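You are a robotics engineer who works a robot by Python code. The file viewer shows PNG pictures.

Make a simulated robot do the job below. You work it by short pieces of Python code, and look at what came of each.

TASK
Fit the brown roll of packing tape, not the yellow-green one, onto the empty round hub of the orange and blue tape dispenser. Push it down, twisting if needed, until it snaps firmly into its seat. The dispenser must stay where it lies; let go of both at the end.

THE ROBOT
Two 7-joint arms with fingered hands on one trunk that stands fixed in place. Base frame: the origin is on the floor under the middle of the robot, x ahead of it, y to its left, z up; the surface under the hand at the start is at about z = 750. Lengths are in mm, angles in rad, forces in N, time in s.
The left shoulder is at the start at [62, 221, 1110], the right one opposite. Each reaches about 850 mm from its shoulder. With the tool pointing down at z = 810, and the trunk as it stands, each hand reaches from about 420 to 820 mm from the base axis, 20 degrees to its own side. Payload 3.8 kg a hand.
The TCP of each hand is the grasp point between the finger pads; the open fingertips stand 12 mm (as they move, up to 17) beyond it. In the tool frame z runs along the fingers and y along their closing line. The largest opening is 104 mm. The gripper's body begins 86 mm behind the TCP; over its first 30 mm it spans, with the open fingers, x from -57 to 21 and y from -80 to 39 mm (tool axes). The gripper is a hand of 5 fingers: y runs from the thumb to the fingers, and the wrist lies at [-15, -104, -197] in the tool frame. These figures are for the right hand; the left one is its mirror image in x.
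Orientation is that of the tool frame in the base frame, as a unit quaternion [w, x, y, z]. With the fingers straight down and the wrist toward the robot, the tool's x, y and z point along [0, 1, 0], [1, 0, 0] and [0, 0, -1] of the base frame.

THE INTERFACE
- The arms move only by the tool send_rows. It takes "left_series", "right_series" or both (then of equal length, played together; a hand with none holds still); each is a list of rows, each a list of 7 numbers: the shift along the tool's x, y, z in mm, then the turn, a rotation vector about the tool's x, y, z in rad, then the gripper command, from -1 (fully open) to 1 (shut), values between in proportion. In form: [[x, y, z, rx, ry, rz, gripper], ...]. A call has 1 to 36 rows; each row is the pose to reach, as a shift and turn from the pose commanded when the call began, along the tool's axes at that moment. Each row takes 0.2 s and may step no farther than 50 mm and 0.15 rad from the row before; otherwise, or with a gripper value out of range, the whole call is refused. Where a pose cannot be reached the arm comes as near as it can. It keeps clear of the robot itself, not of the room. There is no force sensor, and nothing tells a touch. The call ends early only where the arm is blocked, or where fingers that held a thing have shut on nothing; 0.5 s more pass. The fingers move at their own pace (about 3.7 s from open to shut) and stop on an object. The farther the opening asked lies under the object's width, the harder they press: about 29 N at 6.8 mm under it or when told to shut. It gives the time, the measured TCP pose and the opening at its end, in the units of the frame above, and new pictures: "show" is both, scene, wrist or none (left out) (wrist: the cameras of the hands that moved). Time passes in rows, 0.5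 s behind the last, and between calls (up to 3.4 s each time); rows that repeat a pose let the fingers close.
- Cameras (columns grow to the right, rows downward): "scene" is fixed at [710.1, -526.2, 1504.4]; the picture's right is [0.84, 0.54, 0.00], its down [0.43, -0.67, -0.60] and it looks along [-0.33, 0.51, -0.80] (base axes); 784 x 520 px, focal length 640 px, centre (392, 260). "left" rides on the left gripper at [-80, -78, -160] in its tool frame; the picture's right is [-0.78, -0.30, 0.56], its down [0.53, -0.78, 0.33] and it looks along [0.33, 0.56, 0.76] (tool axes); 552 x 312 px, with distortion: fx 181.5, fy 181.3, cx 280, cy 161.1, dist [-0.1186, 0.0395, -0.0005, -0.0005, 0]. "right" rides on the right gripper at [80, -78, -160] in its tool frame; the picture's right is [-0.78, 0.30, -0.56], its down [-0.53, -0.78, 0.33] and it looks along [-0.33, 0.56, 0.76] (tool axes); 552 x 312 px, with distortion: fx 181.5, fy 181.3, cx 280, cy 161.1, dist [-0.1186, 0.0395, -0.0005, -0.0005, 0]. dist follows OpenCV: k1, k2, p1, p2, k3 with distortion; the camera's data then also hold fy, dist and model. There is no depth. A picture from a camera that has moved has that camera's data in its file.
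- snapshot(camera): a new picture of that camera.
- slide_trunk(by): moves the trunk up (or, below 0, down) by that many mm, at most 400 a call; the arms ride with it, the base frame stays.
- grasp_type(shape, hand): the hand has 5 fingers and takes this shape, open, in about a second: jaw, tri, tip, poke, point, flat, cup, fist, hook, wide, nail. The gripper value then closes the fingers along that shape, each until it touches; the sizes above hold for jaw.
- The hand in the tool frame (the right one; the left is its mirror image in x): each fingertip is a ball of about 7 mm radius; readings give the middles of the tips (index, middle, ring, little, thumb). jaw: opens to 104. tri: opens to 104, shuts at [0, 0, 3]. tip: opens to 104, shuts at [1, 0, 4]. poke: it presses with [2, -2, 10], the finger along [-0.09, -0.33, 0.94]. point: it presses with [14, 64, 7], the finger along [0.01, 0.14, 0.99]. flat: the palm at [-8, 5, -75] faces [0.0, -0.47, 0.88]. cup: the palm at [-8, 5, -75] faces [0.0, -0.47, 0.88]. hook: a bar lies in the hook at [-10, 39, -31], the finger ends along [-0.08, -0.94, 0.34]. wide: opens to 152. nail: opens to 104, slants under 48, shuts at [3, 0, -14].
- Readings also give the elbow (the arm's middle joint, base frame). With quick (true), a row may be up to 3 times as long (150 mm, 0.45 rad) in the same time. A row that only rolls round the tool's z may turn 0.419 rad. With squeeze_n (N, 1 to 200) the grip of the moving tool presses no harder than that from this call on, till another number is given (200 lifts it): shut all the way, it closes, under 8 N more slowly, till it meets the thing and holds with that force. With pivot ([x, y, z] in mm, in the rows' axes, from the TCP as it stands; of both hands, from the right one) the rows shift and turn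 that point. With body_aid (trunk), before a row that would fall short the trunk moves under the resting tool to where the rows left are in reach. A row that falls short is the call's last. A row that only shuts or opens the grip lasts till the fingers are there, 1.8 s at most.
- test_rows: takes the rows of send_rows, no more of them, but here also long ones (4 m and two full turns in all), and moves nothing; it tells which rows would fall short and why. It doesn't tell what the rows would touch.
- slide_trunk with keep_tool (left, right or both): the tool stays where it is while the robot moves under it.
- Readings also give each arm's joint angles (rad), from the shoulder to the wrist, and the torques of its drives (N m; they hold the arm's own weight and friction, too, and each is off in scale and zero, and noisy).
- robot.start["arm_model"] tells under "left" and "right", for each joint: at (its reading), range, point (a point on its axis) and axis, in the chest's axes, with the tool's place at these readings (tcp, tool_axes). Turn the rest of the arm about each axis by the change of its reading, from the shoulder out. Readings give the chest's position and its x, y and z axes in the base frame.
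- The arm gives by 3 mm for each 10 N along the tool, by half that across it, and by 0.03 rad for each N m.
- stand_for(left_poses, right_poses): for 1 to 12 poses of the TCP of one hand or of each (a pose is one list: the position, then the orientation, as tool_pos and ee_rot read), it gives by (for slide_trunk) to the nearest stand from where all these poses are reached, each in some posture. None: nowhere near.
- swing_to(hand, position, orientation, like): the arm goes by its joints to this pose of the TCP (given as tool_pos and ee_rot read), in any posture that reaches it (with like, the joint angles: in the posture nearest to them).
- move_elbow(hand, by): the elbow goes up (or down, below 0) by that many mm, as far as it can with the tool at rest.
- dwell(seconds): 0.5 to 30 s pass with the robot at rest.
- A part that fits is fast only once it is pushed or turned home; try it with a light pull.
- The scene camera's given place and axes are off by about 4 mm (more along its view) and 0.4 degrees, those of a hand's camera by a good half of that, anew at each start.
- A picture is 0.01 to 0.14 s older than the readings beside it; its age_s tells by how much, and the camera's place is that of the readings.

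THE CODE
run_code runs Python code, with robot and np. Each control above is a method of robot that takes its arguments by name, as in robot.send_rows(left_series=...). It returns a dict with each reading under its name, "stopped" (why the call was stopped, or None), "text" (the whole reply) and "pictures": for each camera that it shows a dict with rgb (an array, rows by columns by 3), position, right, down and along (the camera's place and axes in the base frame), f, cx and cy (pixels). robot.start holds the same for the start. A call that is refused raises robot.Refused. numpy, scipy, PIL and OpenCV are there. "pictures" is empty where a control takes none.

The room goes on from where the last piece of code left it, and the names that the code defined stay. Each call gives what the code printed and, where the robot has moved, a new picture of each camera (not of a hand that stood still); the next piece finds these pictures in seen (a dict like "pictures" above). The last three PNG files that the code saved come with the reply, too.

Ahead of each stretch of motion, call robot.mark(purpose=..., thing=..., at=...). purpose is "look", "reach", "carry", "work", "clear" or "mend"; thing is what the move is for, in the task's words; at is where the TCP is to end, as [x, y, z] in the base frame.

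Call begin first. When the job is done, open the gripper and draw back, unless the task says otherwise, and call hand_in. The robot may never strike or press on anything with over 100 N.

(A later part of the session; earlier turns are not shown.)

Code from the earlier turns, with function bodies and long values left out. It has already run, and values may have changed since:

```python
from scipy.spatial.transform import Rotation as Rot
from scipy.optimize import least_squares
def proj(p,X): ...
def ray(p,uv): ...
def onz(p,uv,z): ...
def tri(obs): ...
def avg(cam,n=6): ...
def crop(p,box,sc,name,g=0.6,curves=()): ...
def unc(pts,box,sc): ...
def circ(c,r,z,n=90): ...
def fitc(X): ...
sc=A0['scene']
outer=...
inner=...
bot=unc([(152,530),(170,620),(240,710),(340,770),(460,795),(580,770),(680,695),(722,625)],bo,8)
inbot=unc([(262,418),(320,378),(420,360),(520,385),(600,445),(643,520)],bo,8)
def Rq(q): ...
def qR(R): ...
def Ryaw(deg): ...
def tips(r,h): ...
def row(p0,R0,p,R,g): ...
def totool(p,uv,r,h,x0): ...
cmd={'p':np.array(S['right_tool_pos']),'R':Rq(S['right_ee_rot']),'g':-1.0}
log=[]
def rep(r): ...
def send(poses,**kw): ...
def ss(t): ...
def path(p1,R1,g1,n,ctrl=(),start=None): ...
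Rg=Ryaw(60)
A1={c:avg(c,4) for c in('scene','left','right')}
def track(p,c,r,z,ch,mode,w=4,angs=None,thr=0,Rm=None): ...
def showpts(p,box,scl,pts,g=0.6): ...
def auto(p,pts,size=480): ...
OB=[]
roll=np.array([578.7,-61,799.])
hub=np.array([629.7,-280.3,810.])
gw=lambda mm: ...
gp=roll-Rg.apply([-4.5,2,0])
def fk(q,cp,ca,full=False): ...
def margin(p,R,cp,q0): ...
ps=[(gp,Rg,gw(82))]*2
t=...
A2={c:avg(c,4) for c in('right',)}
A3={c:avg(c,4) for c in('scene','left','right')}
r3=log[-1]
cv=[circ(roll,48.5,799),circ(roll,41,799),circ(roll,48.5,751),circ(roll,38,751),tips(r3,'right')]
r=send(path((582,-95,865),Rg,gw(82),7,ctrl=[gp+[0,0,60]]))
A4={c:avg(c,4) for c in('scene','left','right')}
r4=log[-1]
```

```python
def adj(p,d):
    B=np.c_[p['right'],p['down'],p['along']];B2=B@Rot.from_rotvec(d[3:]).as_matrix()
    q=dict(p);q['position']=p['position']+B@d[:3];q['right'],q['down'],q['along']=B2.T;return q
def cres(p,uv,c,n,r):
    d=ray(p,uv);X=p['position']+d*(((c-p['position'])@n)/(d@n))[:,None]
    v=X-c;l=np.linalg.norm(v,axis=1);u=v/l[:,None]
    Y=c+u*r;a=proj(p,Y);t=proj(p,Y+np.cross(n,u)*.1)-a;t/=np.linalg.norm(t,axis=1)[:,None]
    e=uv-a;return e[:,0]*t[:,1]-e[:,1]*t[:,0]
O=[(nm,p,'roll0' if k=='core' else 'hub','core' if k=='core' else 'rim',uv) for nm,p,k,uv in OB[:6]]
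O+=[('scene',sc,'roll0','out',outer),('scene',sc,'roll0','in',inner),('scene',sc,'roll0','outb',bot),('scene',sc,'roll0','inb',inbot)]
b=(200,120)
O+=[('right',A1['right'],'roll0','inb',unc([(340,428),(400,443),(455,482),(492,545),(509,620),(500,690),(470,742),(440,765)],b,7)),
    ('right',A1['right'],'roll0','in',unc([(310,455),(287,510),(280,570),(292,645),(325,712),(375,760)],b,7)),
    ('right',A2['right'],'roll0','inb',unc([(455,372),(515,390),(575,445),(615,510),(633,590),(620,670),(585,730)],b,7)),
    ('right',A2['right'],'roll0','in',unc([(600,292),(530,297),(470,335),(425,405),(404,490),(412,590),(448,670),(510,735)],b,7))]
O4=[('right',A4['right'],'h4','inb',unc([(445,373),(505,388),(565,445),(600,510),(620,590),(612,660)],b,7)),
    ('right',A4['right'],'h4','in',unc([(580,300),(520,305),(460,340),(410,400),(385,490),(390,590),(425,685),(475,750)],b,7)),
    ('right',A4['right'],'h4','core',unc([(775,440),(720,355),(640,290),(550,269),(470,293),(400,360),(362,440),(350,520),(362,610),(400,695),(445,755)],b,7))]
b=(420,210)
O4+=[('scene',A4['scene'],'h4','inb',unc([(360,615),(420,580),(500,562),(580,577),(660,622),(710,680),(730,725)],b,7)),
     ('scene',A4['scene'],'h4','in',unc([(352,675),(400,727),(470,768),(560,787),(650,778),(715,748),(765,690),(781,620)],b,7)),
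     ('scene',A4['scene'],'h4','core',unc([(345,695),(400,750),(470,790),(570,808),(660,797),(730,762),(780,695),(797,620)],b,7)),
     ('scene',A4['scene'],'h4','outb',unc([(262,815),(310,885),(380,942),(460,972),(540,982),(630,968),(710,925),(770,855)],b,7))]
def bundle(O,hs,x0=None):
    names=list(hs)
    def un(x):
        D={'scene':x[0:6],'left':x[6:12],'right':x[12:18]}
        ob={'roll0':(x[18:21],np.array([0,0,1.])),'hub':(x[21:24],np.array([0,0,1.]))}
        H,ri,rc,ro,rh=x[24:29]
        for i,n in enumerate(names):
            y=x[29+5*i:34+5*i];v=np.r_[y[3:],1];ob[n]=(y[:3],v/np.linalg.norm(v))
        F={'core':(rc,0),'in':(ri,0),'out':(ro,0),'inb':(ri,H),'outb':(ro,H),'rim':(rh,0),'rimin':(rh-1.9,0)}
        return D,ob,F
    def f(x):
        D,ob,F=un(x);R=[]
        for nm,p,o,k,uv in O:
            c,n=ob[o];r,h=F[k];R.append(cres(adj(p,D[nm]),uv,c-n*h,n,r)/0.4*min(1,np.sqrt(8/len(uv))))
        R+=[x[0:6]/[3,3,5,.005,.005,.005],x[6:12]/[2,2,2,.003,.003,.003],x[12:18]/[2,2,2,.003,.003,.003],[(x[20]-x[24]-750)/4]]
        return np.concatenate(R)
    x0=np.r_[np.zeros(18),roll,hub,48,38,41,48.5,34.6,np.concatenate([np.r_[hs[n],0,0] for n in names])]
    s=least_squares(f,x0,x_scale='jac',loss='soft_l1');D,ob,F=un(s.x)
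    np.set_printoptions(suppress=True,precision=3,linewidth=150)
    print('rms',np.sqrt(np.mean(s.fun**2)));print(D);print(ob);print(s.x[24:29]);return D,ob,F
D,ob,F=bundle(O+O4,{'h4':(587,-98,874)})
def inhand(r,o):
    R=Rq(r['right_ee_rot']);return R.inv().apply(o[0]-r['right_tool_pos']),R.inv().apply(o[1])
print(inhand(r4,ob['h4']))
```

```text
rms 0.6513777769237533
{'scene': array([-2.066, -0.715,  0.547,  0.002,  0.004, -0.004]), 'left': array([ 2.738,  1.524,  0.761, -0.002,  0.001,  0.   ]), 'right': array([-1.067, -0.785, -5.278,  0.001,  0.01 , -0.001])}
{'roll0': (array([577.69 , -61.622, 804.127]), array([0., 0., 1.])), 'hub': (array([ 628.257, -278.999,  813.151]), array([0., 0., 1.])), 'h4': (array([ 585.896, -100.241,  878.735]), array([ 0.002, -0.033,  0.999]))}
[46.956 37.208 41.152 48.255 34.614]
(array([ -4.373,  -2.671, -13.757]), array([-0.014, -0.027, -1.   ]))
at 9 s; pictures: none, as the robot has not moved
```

```python
ch,nh=inhand(r4,ob['h4']);H=47.5
def level(R,nh):
    n=R.apply(nh);v=np.cross(n,[0,0,1]);return Rot.from_rotvec(v)*R
Rl=level(Rg,nh)
hub=ob['hub'][0].copy()
tp=hub+[0,0,H+12]-Rl.apply(ch);print(tp)
ps=path(tp,Rl,gw(82),10,ctrl=[(612,-215,882)])
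t=robot.test_rows(right_series=[row(cmd['p'],cmd['R'],*x) for x in ps+[(tp-[0,0,85],Rl,0)]]);print(t['text'])
if 'every row is in reach' in t['text']:
    robot.mark(purpose='carry',thing='brown roll of packing tape',at=tp.tolist())
    r=send(ps)
    A5={c:avg(c,4) for c in('scene','left','right')};r5=log[-1]
    crop(A5['right'],(180,120,350,290),7,'a.png')
    crop(A5['left'],(410,10,552,160),7,'b.png')
    crop(A5['scene'],(360,370,540,520),7,'c.png')
```

```text
[ 625.783 -274.913  858.77 ]
every row is in reach
right fingertips at the last pose, as now bent (base frame): [[646.0, -228.0, 769.0], [662.0, -235.0, 768.0], [675.0, -247.0, 773.0], [684.0, -258.0, 786.0], [600.0, -323.0, 772.0]]
t 9.8 stop stopped in row 4 (right hand): the held thing left the tool; the commanded pose is now the measured one pos [598.4, -159.4, 869.3] cmd [ 625.8 -274.9  858.8] rot err(base) [ 0.025 -0.004  0.004] gap 83.3
 tips [[6.3, 46.1, 5.0], [-11.0, 46.4, 3.7], [-28.2, 47.9, -0.1], [-41.7, 48.7, -14.4], [0.2, -44.6, 4.0]]
 q [-0.935, 2.288, 1.063, 1.576, 2.168, -0.796, -0.586] tau [15.22, 3.11, 8.68, -3.01, 0.33, 0.64, 0.06] chest [40.1, -0.5, 1069.9]
t: 9.8
left_tool_pos: [541.0, 8.2, 986.1]
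left_ee_rot: [0.0, 0.707, 0.708, -0.001]
left_finger_gap: 103.7
left_shape: jaw
left_fingertips: [[-6.2, 58.5, 2.9], [10.9, 59.5, 4.4], [28.0, 59.9, 0.6], [42.7, 56.9, -19.3], [0.5, -58.8, 2.3]]
left_joint angles: [1.457, 0.241, -0.82, 1.834, 0.623, -2.007, 0.972]
left_joint torques: [15.3, -1.88, 5.71, 1.9, -0.54, 0.41, 0.09]
left_elbow: [355.8, 271.0, 977.7]
right_tool_pos: [598.4, -159.4, 869.3]
right_ee_rot: [0.002, 0.257, 0.966, -0.002]
right_finger_gap: 83.3
right_shape: wide
right_fingertips: [[6.3, 46.1, 5.0], [-11.0, 46.4, 3.7], [-28.2, 47.9, -0.1], [-41.7, 48.7, -14.4], [0.2, -44.6, 4.0]]
right_joint angles: [-0.935, 2.288, 1.063, 1.576, 2.168, -0.796, -0.586]
right_joint torques: [15.22, 3.11, 8.68, -3.01, 0.33, 0.64, 0.06]
right_elbow: [278.9, -423.9, 1126.7]
right joints allow a turn about the tool's z of: [1.92, -0.873]
trunk travel left (down, up): [-148.0, 308.0]
chest position: [40.1, -0.5, 1069.9]
chest axes: [[0.9694, 0.0002, -0.2454], [0.0, 1.0, 0.0005], [0.2454, -0.0005, 0.9694]]
stopped in row 4 (right hand): the held thing left the tool; the commanded pose is now the measured one
at 10 s; pictures: scene, right, a.png, b.png, c.png
```

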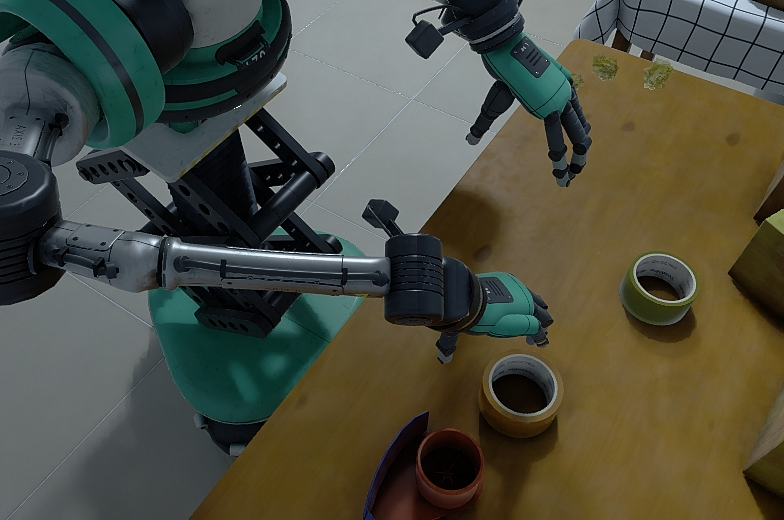

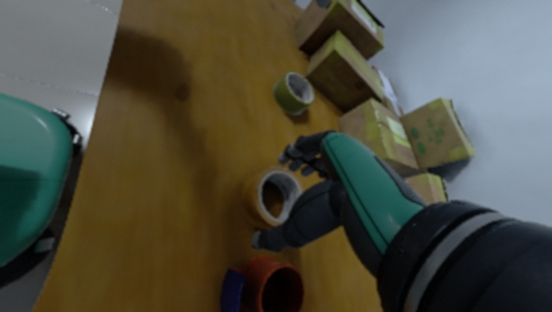

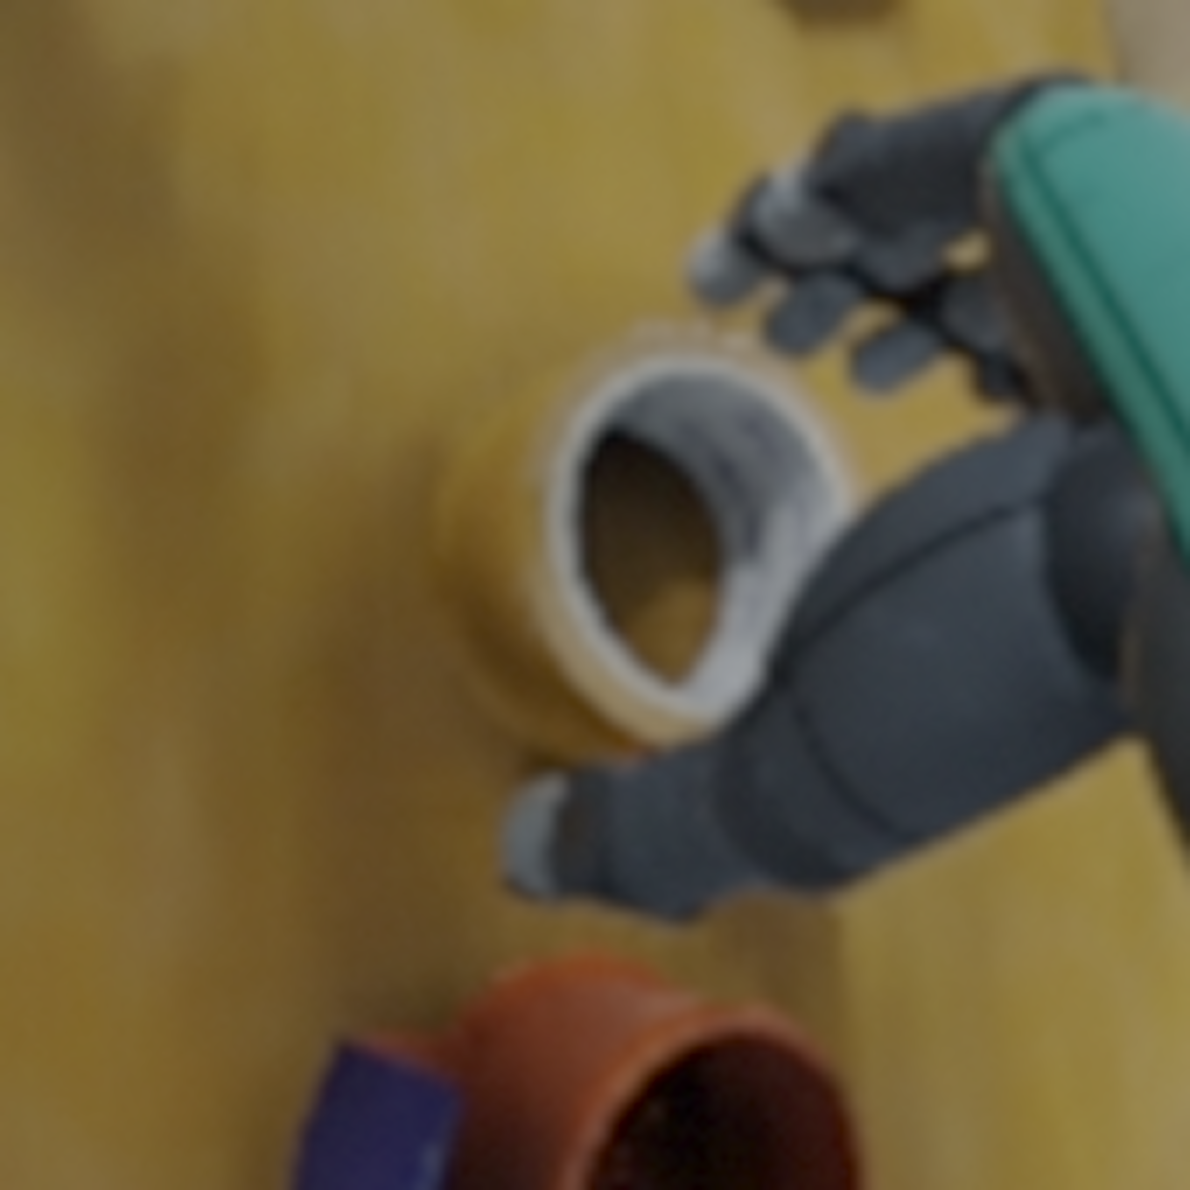

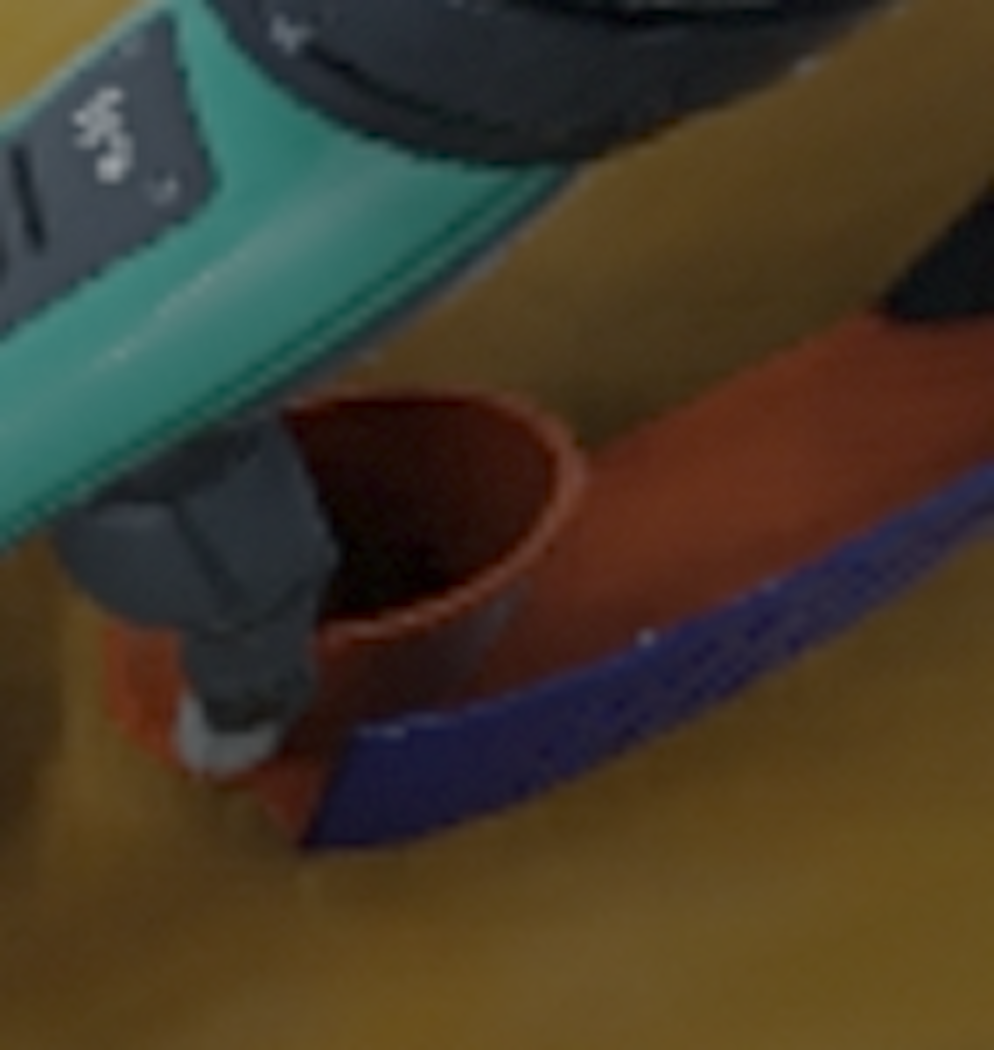

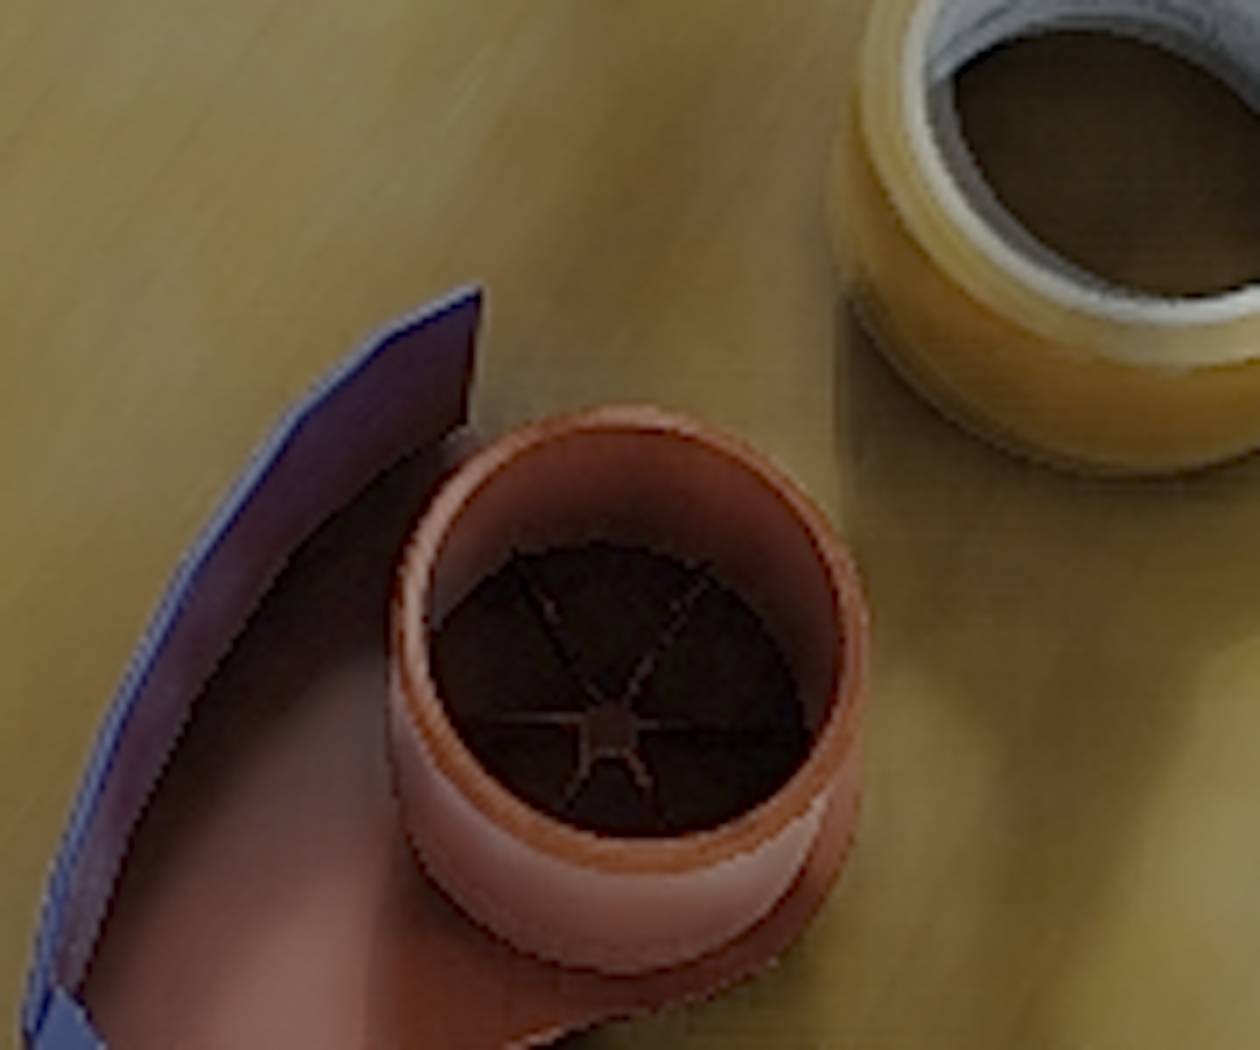

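```python
cmd['p']=np.array(r5['right_tool_pos']);cmd['R']=Rq(r5['right_ee_rot'])
B5={c:avg(c,4) for c in('scene','right')}
print('change',np.abs(B5['scene']['fl']-A5['scene']['fl'])[340:450,470:580].mean(), B5['right']['position'],A5['right']['position'])
O5=[]
c=onz(adj(B5['scene'],D['scene']),(524,385),804)[0]
for nm in('scene','right'):
    p=adj(B5[nm],D[nm])
    for it in range(3):
        uv=track(p,c,41,804,(-.5,0,1),'fall',w=4,thr=0.15)
        X=onz(p,uv,804);q=least_squares(lambda q:np.hypot(X[:,0]-q[0],X[:,1]-q[1])-q[2],[c[0],c[1],41],loss='cauchy',f_scale=.4);c=q.x
    uv=uv[abs(q.fun)<.8];print(nm,fitc(onz(p,uv,804)),len(uv));O5.append((nm,B5[nm],'t5','core',uv))
p=adj(B5['scene'],D['scene']);uv=track(p,hub,34.6,hub[2],(.3,1,0),'ridge',w=3);print('hub',fitc(onz(p,uv,hub[2])))
cv=[circ(c,41.1,804),circ(c,37.5,757),circ(c,48.3,757),circ(hub,32.7,hub[2]),circ(hub,37,760)]
crop(adj(B5['right'],D['right']),(200,150,340,312),7,'a.png',curves=cv)
crop(adj(B5['scene'],D['scene']),(400,340,580,520),6,'b.png',curves=cv)
```

```text
change 3.7810468319559227 [ 490.5 -185.1 1029.3] [ 490.5 -185.1 1029.3]
scene (array([ 654.7, -148.5,   41.1]), np.float64(0.17)) 60
right (array([ 654.8, -149.3,   41.5]), np.float64(0.32)) 33
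hub (array([ 628.9, -278.5,   35. ]), np.float64(0.69))
at 10 s; pictures: a.png, b.png
```

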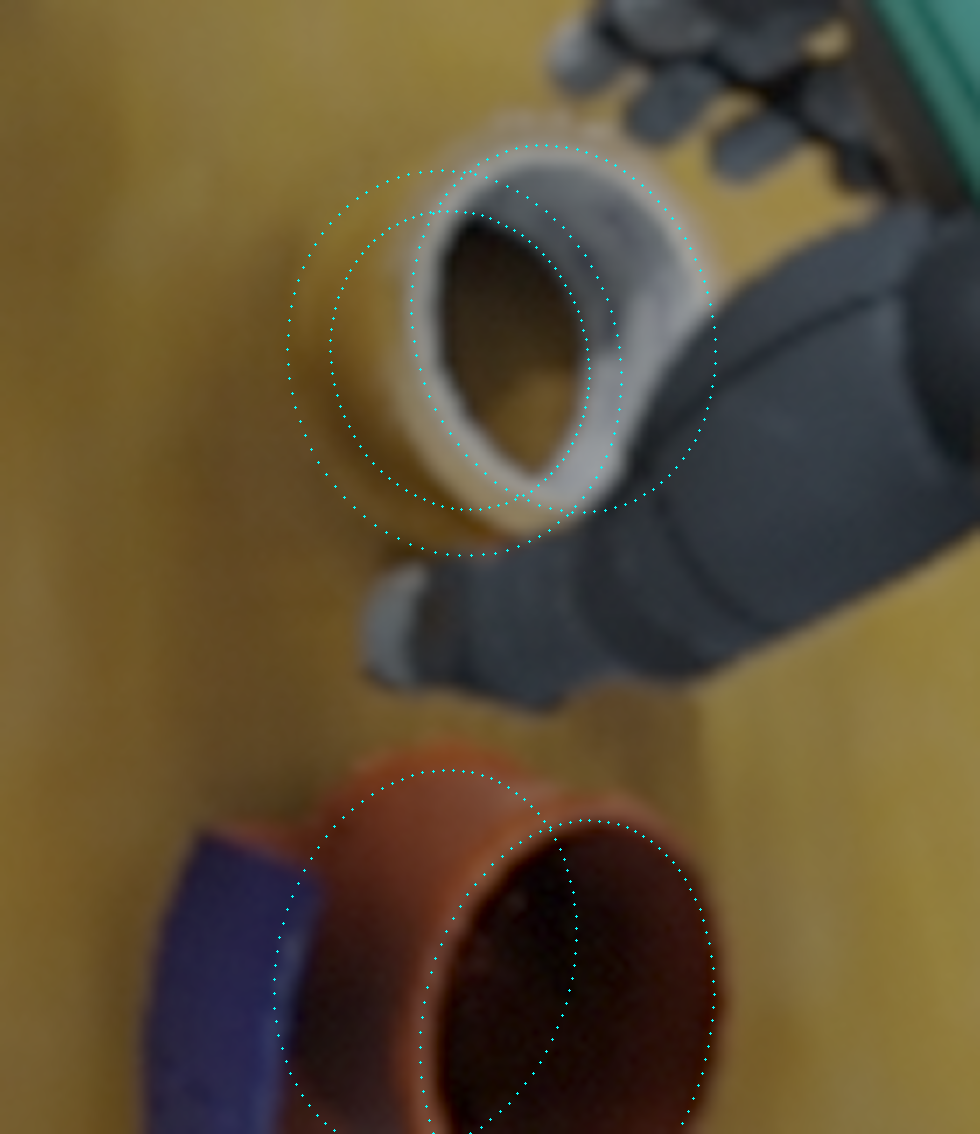

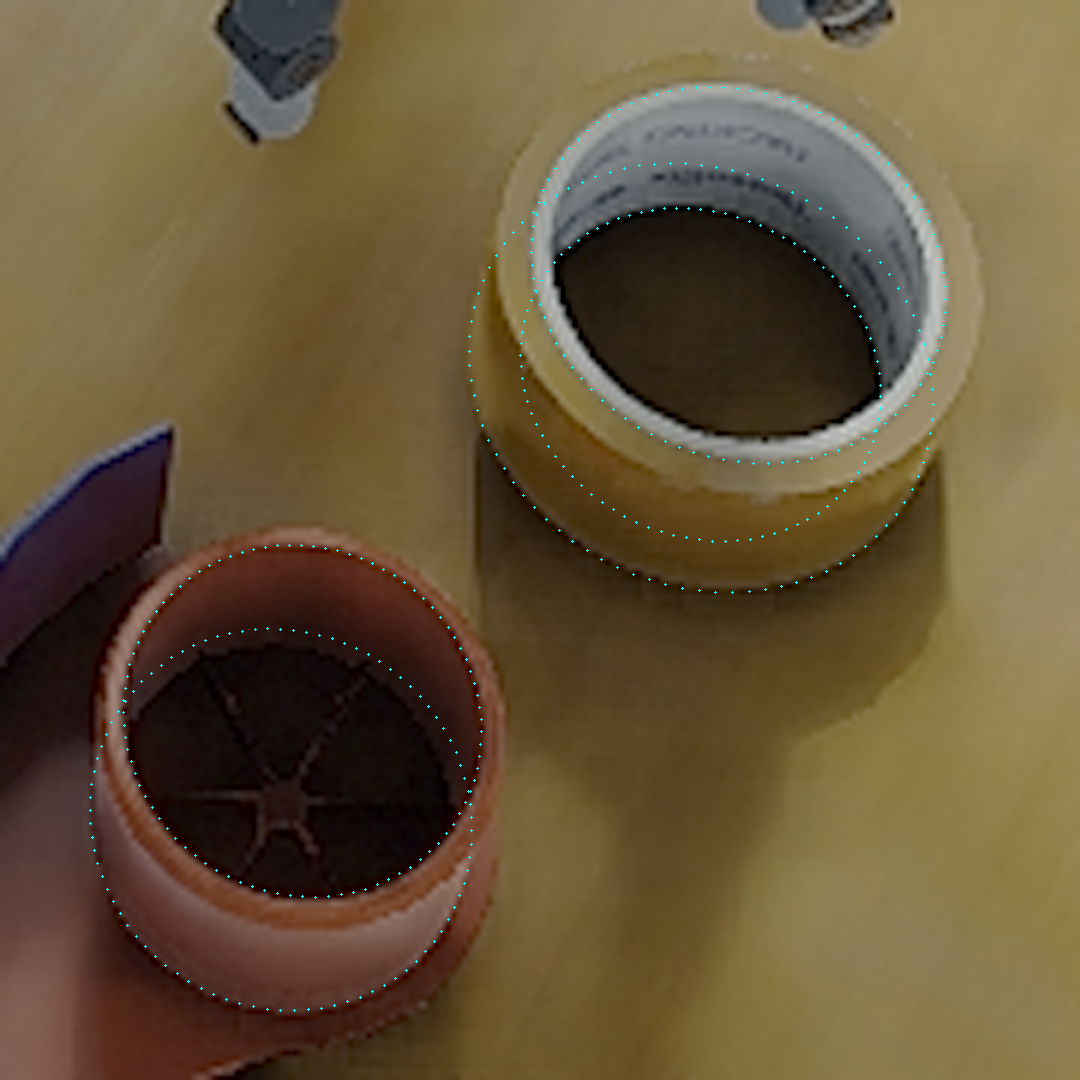

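```python
roll=np.array([654.7,-149.,804.])
gj=lambda mm:1-2*mm/104
gp=roll+Rg.apply([0,43,0]);gp[2]=790.5
ps=path(gp,Rg,gj(40),10,ctrl=[gp+[0,0,80],gp+[0,0,60]],start=(cmd['p'],cmd['R'],-1))
hp=hub+Rg.apply([0,43,0])
t=robot.test_rows(right_series=[row(cmd['p'],cmd['R'],*x) for x in ps+[(gp+[0,0,75],Rg,1),(hp+[0,0,50],Rg,1),(hp+[0,0,10],Rg,1)]]);print(t['text'])
if 'every row is in reach' in t['text']:
    robot.mark(purpose='mend',thing='brown roll of packing tape',at=gp.tolist())
    r=robot.grasp_type(shape='tri',hand='right');rep(r)
    r=send(ps+[(gp,Rg,1)]*2)
    A6={c:avg(c,4) for c in('scene','right')};r6=log[-1]
    cv=[circ(roll,41.1,804),circ(roll,37.5,757),circ(roll,48.3,757),tips(r6,'right')]
    crop(adj(A6['right'],D['right']),(180,130,350,312),6,'a.png',curves=cv)
    crop(adj(A6['scene'],D['scene']),(450,300,610,460),7,'b.png',curves=cv)
```

```text
right hand would fall short: row 6, 7, 8, 9, 10, 11 (row 6: joint 1, 2 at its end (1 is at the shoulder); short by 6.0 mm and 0.0 rad; another posture of the arm reaches the last pose; with body_aid the robot looks for a place from which the rows are in reach)
right fingertips at the last pose, as now bent (base frame): [[668.0, -197.0, 820.0], [683.0, -206.0, 820.0], [697.0, -214.0, 824.0], [710.0, -220.0, 839.0], [625.0, -284.0, 821.0]]
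at 10 s; pictures: scene
```

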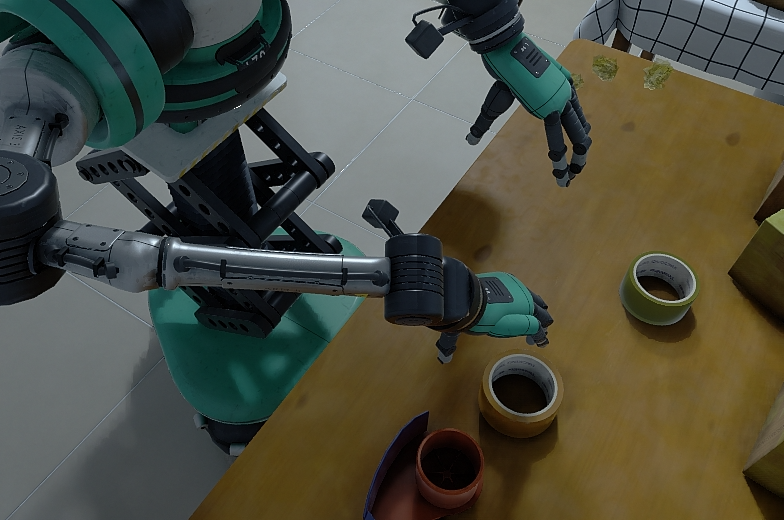

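```python
cp=np.array(r5['chest position']);ca=r5['chest axes'];q5=np.array(r5['right_joint angles'])
for side in (43,-43):
  for yaw in (10,20,30,40,50,60):
    Ry=Ryaw(yaw);g=roll+Ry.apply([0,side,0]);g[2]=790.5;h=hub+Ry.apply([0,side,0])+[0,0,12]
    ps=path(g,Ry,0,10,ctrl=[g+[0,0,80],g+[0,0,60]])
    t=robot.test_rows(right_series=[row(cmd['p'],cmd['R'],*x) for x in ps+[(g+[0,0,75],Ry,1),(h+[0,0,40],Ry,1),(h,Ry,1)]])
    print(side,yaw,margin(g,Ry,cp,q5)[0][7],margin(h,Ry,cp,q5)[0][7],t['text'][:60].split('\n')[0])
```

```text
43 10 -0.02 0.25 right hand would fall short: row 10 (row 10: joint 1, 2 at i
43 20 -0.01 0.25 right hand would fall short: row 10 (row 10: joint 1, 2 at i
43 30 -0.02 0.24 right hand would fall short: row 10 (row 10: joint 1, 2 at i
43 40 -0.03 0.22 right hand would fall short: row 8, 9, 10 (row 8: joint 1, 2
43 50 -0.05 0.2 right hand would fall short: row 7, 8, 9, 10, 11 (row 7: joi
43 60 -0.07 0.17 right hand would fall short: row 6, 7, 8, 9, 10, 11 (row 6: 
-43 10 0.18 0.49 every row is in reach
-43 20 0.2 0.5 every row is in reach
-43 30 0.21 0.49 every row is in reach
-43 40 0.2 0.46 every row is in reach
-43 50 0.17 0.38 every row is in reach
-43 60 0.13 0.28 every row is in reach
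at 10 s; pictures: scene
```

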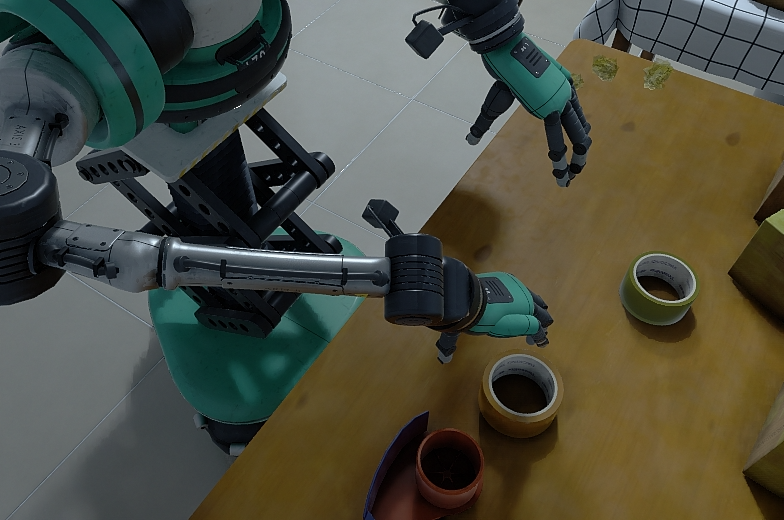

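```python
above=gp+[0,0,70]
ps=path(above,Rg,gj(44),8,start=(cmd['p'],cmd['R'],gj(44)))
t=robot.test_rows(right_series=[row(cmd['p'],cmd['R'],*x) for x in ps]);print(t['text'])
if 'every row is in reach' not in t['text']:
    Rg2=Ryaw(45);gp=roll+Rg2.apply([0,43,0]);gp[2]=790.5;above=gp+[0,0,70]
    ps=path(above,Rg2,gj(44),8,start=(cmd['p'],cmd['R'],gj(44)))
    t=robot.test_rows(right_series=[row(cmd['p'],cmd['R'],*x) for x in ps]);print('45',t['text'])
else: Rg2=Rg
if 'every row is in reach' in t['text']:
    robot.mark(purpose='mend',thing='brown roll of packing tape',at=gp.tolist())
    r=robot.grasp_type(shape='tri',hand='right');rep(r)
    r=send(ps)
```

```text
right hand would fall short: row 8 (row 8: joint 1, 2 at its end (1 is at the shoulder); short by 5.0 mm and 0.0 rad; another posture of the arm reaches the last pose; with body_aid the robot looks for a place from which the rows are in reach)
right fingertips at the last pose, as now bent (base frame): [[695.0, -67.0, 858.0], [709.0, -76.0, 858.0], [724.0, -84.0, 862.0], [737.0, -91.0, 877.0], [651.0, -154.0, 859.0]]
45 every row is in reach
right fingertips at the last pose, as now bent (base frame): [[714.0, -81.0, 858.0], [726.0, -93.0, 858.0], [738.0, -105.0, 862.0], [749.0, -114.0, 877.0], [650.0, -153.0, 859.0]]
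t 10.9 stop None pos [596.7, -158.8, 870.0] cmd [ 598.4 -159.4  869.3] rot err(base) [-0.002  0.001 -0.002] gap 96.6
 tips [[8.8, 58.6, 3.2], [-8.7, 59.4, 4.2], [-26.2, -7.2, -53.0], [-35.5, -8.8, -55.9], [0.3, -59.3, 1.4]]
 q [-0.934, 2.29, 1.063, 1.578, 2.164, -0.796, -0.583] tau [15.43, 2.43, 8.39, -2.6, 0.33, 0.67, 0.0] chest [40.3, -0.1, 1069.8]
t 13.2 stop None pos [683.9, -119.5, 861.4] cmd [ 685.1 -118.6  860.5] rot err(base) [-0.     0.004 -0.005] gap 44.3
 tips [[8.4, 28.9, 3.6], [-9.1, 29.1, 4.6], [-25.1, -7.4, -55.1], [-36.2, -7.5, -61.5], [0.0, -29.2, 2.8]]
 q [-1.091, 2.564, 1.178, 1.223, 2.021, -0.768, -0.283] tau [18.48, 1.97, 7.18, -2.58, 0.05, 0.84, 0.08] chest [40.3, -0.0, 1069.8]
at 13 s; pictures: scene, right
```

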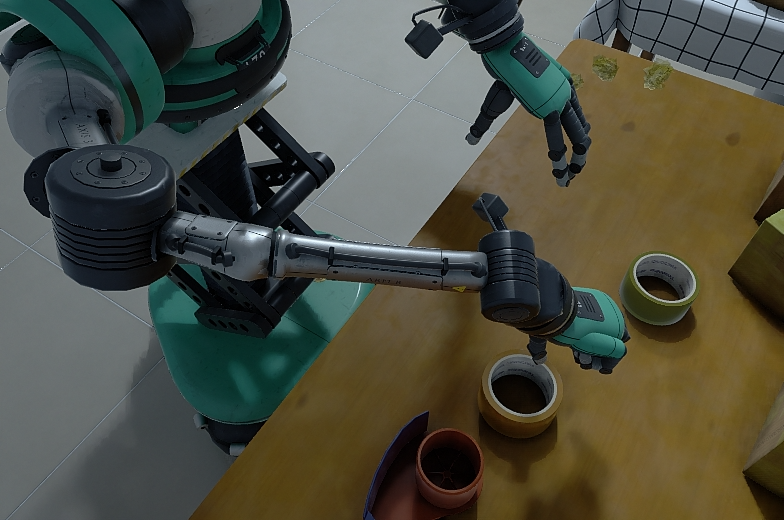

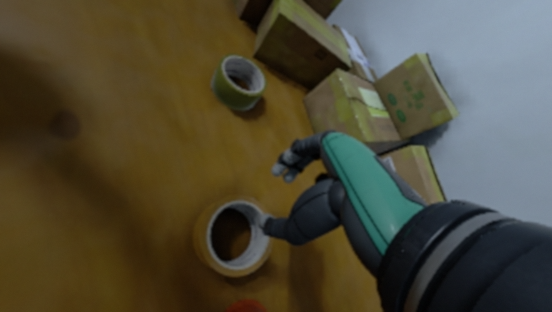

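```python
A6={c:avg(c,4) for c in('right',)};r6=log[-1]
p=adj(A6['right'],D['right']);c=roll
for it in range(3):
    uv=track(p,c,41,804,(-.5,0,1),'fall',w=4,thr=0.15)
    X=onz(p,uv,804);q=least_squares(lambda q:np.hypot(X[:,0]-q[0],X[:,1]-q[1])-q[2],[c[0],c[1],41],loss='cauchy',f_scale=.4);c=q.x
uv=uv[abs(q.fun)<.8];print(fitc(onz(p,uv,804)),len(uv));O5.append(('right',A6['right'],'t5','core',uv))
assert np.hypot(*(c[:2]-roll[:2]))<4
r=robot.slide_trunk(by=-70.0);log.append(r);cmd['p']=np.array(r['right_tool_pos']);rep(r);print(r['left_tool_pos'],r['left_ee_rot'])
cmd['R']=Rq(r['right_ee_rot'])
if not r['stopped'] and np.linalg.norm(cmd['p']-gp)<8:
    r=send([(gp,Rg2,gj(38))]+[(gp,Rg2,1)]*2)
A7={c:avg(c,4) for c in('scene','right')};r7=log[-1]
cv=[circ(roll,41.1,804),circ(roll,37.5,757),circ(roll,48.3,757),tips(r7,'right')]
crop(adj(A7['right'],D['right']),(180,130,350,312),6,'a.png',curves=cv)
crop(adj(A7['scene'],D['scene']),(450,300,610,460),7,'b.png',curves=cv)
```

```text
(array([ 654.1, -146.9,   40.8]), np.float64(0.14)) 52
t 14.6 stop None pos [685.3, -119.3, 793.6] cmd [ 685.3 -119.3  793.6] rot err(base) [ 0.001 -0.003 -0.005] gap 44.3
 tips [[8.4, 28.9, 3.6], [-9.1, 29.1, 4.6], [-25.1, -7.4, -55.1], [-36.2, -7.5, -61.5], [0.0, -29.2, 2.8]]
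 q [-0.84, 2.482, 1.084, 1.422, 2.004, -0.724, -0.178] tau [16.58, 2.38, 7.69, -3.66, 0.16, 0.87, 0.03] chest [74.5, -0.0, 988.7]
[539.5, 10.0, 918.9] [0.003, 0.707, 0.707, 0.002]
t 17.7 stop None pos [684.7, -117.4, 788.6] cmd [ 685.1 -118.6  790.5] rot err(base) [0.001 0.002 0.003] gap 4.4
 tips [[13.2, 6.1, 3.2], [-11.2, 9.2, 2.9], [-24.6, -7.2, -63.6], [-35.8, -6.9, -69.2], [-1.0, -11.1, 1.7]]
 q [-0.852, 2.485, 1.087, 1.417, 2.009, -0.721, -0.192] tau [17.22, 2.08, 8.39, -3.38, 0.18, 0.74, -0.01] chest [75.4, -0.1, 988.7]
at 18 s; pictures: scene, right, left, a.png, b.png
```

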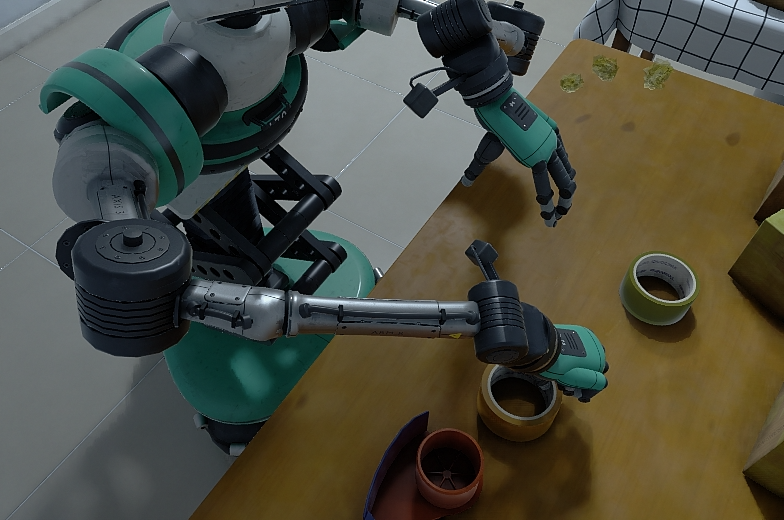

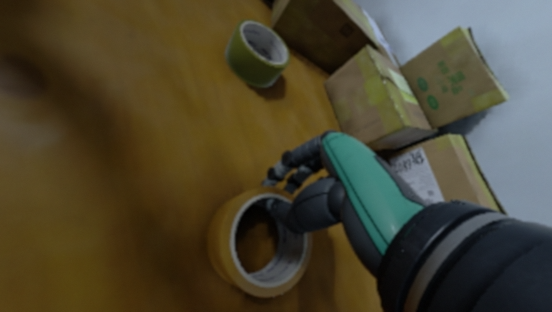

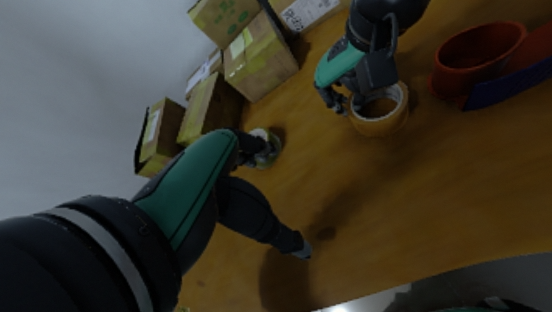

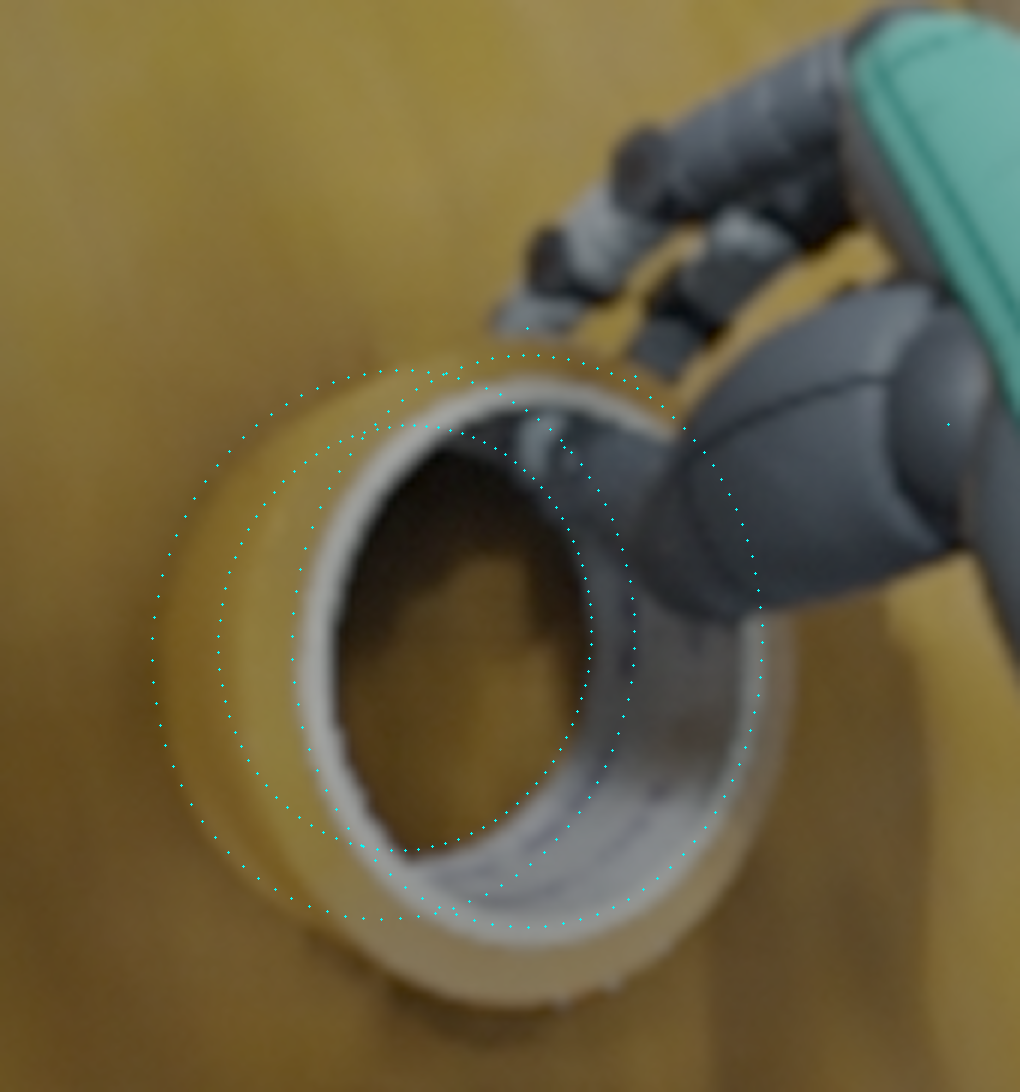

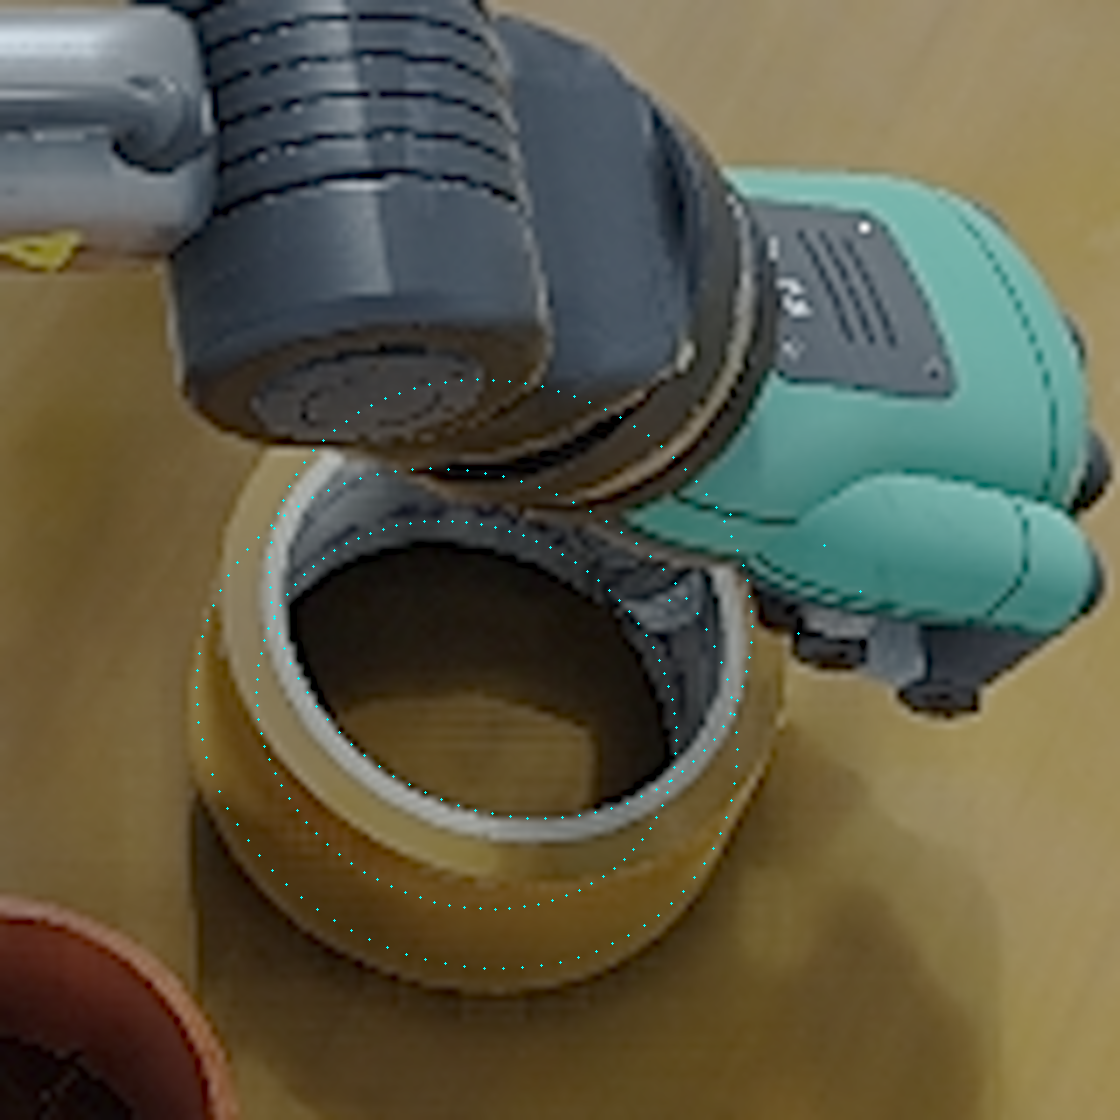

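```python
robot.mark(purpose='carry',thing='brown roll of packing tape',at=(hub+Rg2.apply([0,45,0])+[0,0,12]).tolist())
r=send(path(gp+[-3,-15,75],Rg2,1,9,ctrl=[gp+[0,0,60]]))
A8={c:avg(c,4) for c in('scene','right','left')};r8=log[-1]
crop(A8['right'],(180,130,350,312),6,'a.png')
crop(A8['scene'],(450,300,610,460),7,'b.png')
crop(A8['left'],(340,0,552,170),6,'c.png')
```

```text
t 19.9 stop None pos [682.0, -133.3, 863.3] cmd [ 682.1 -133.6  865.5] rot err(base) [-0.004  0.006  0.004] gap 4.5
 tips [[8.2, 8.4, 3.6], [-14.0, 7.1, 3.2], [-24.6, -4.3, -66.4], [-37.3, -5.9, -70.4], [-1.0, -11.1, 1.7]]
 q [-0.742, 2.457, 1.138, 1.389, 2.073, -0.883, -0.223] tau [16.96, 2.12, 8.32, -3.94, 0.2, 0.77, 0.0] chest [75.4, -0.1, 988.7]
at 20 s; pictures: scene, right, a.png, b.png, c.png
```

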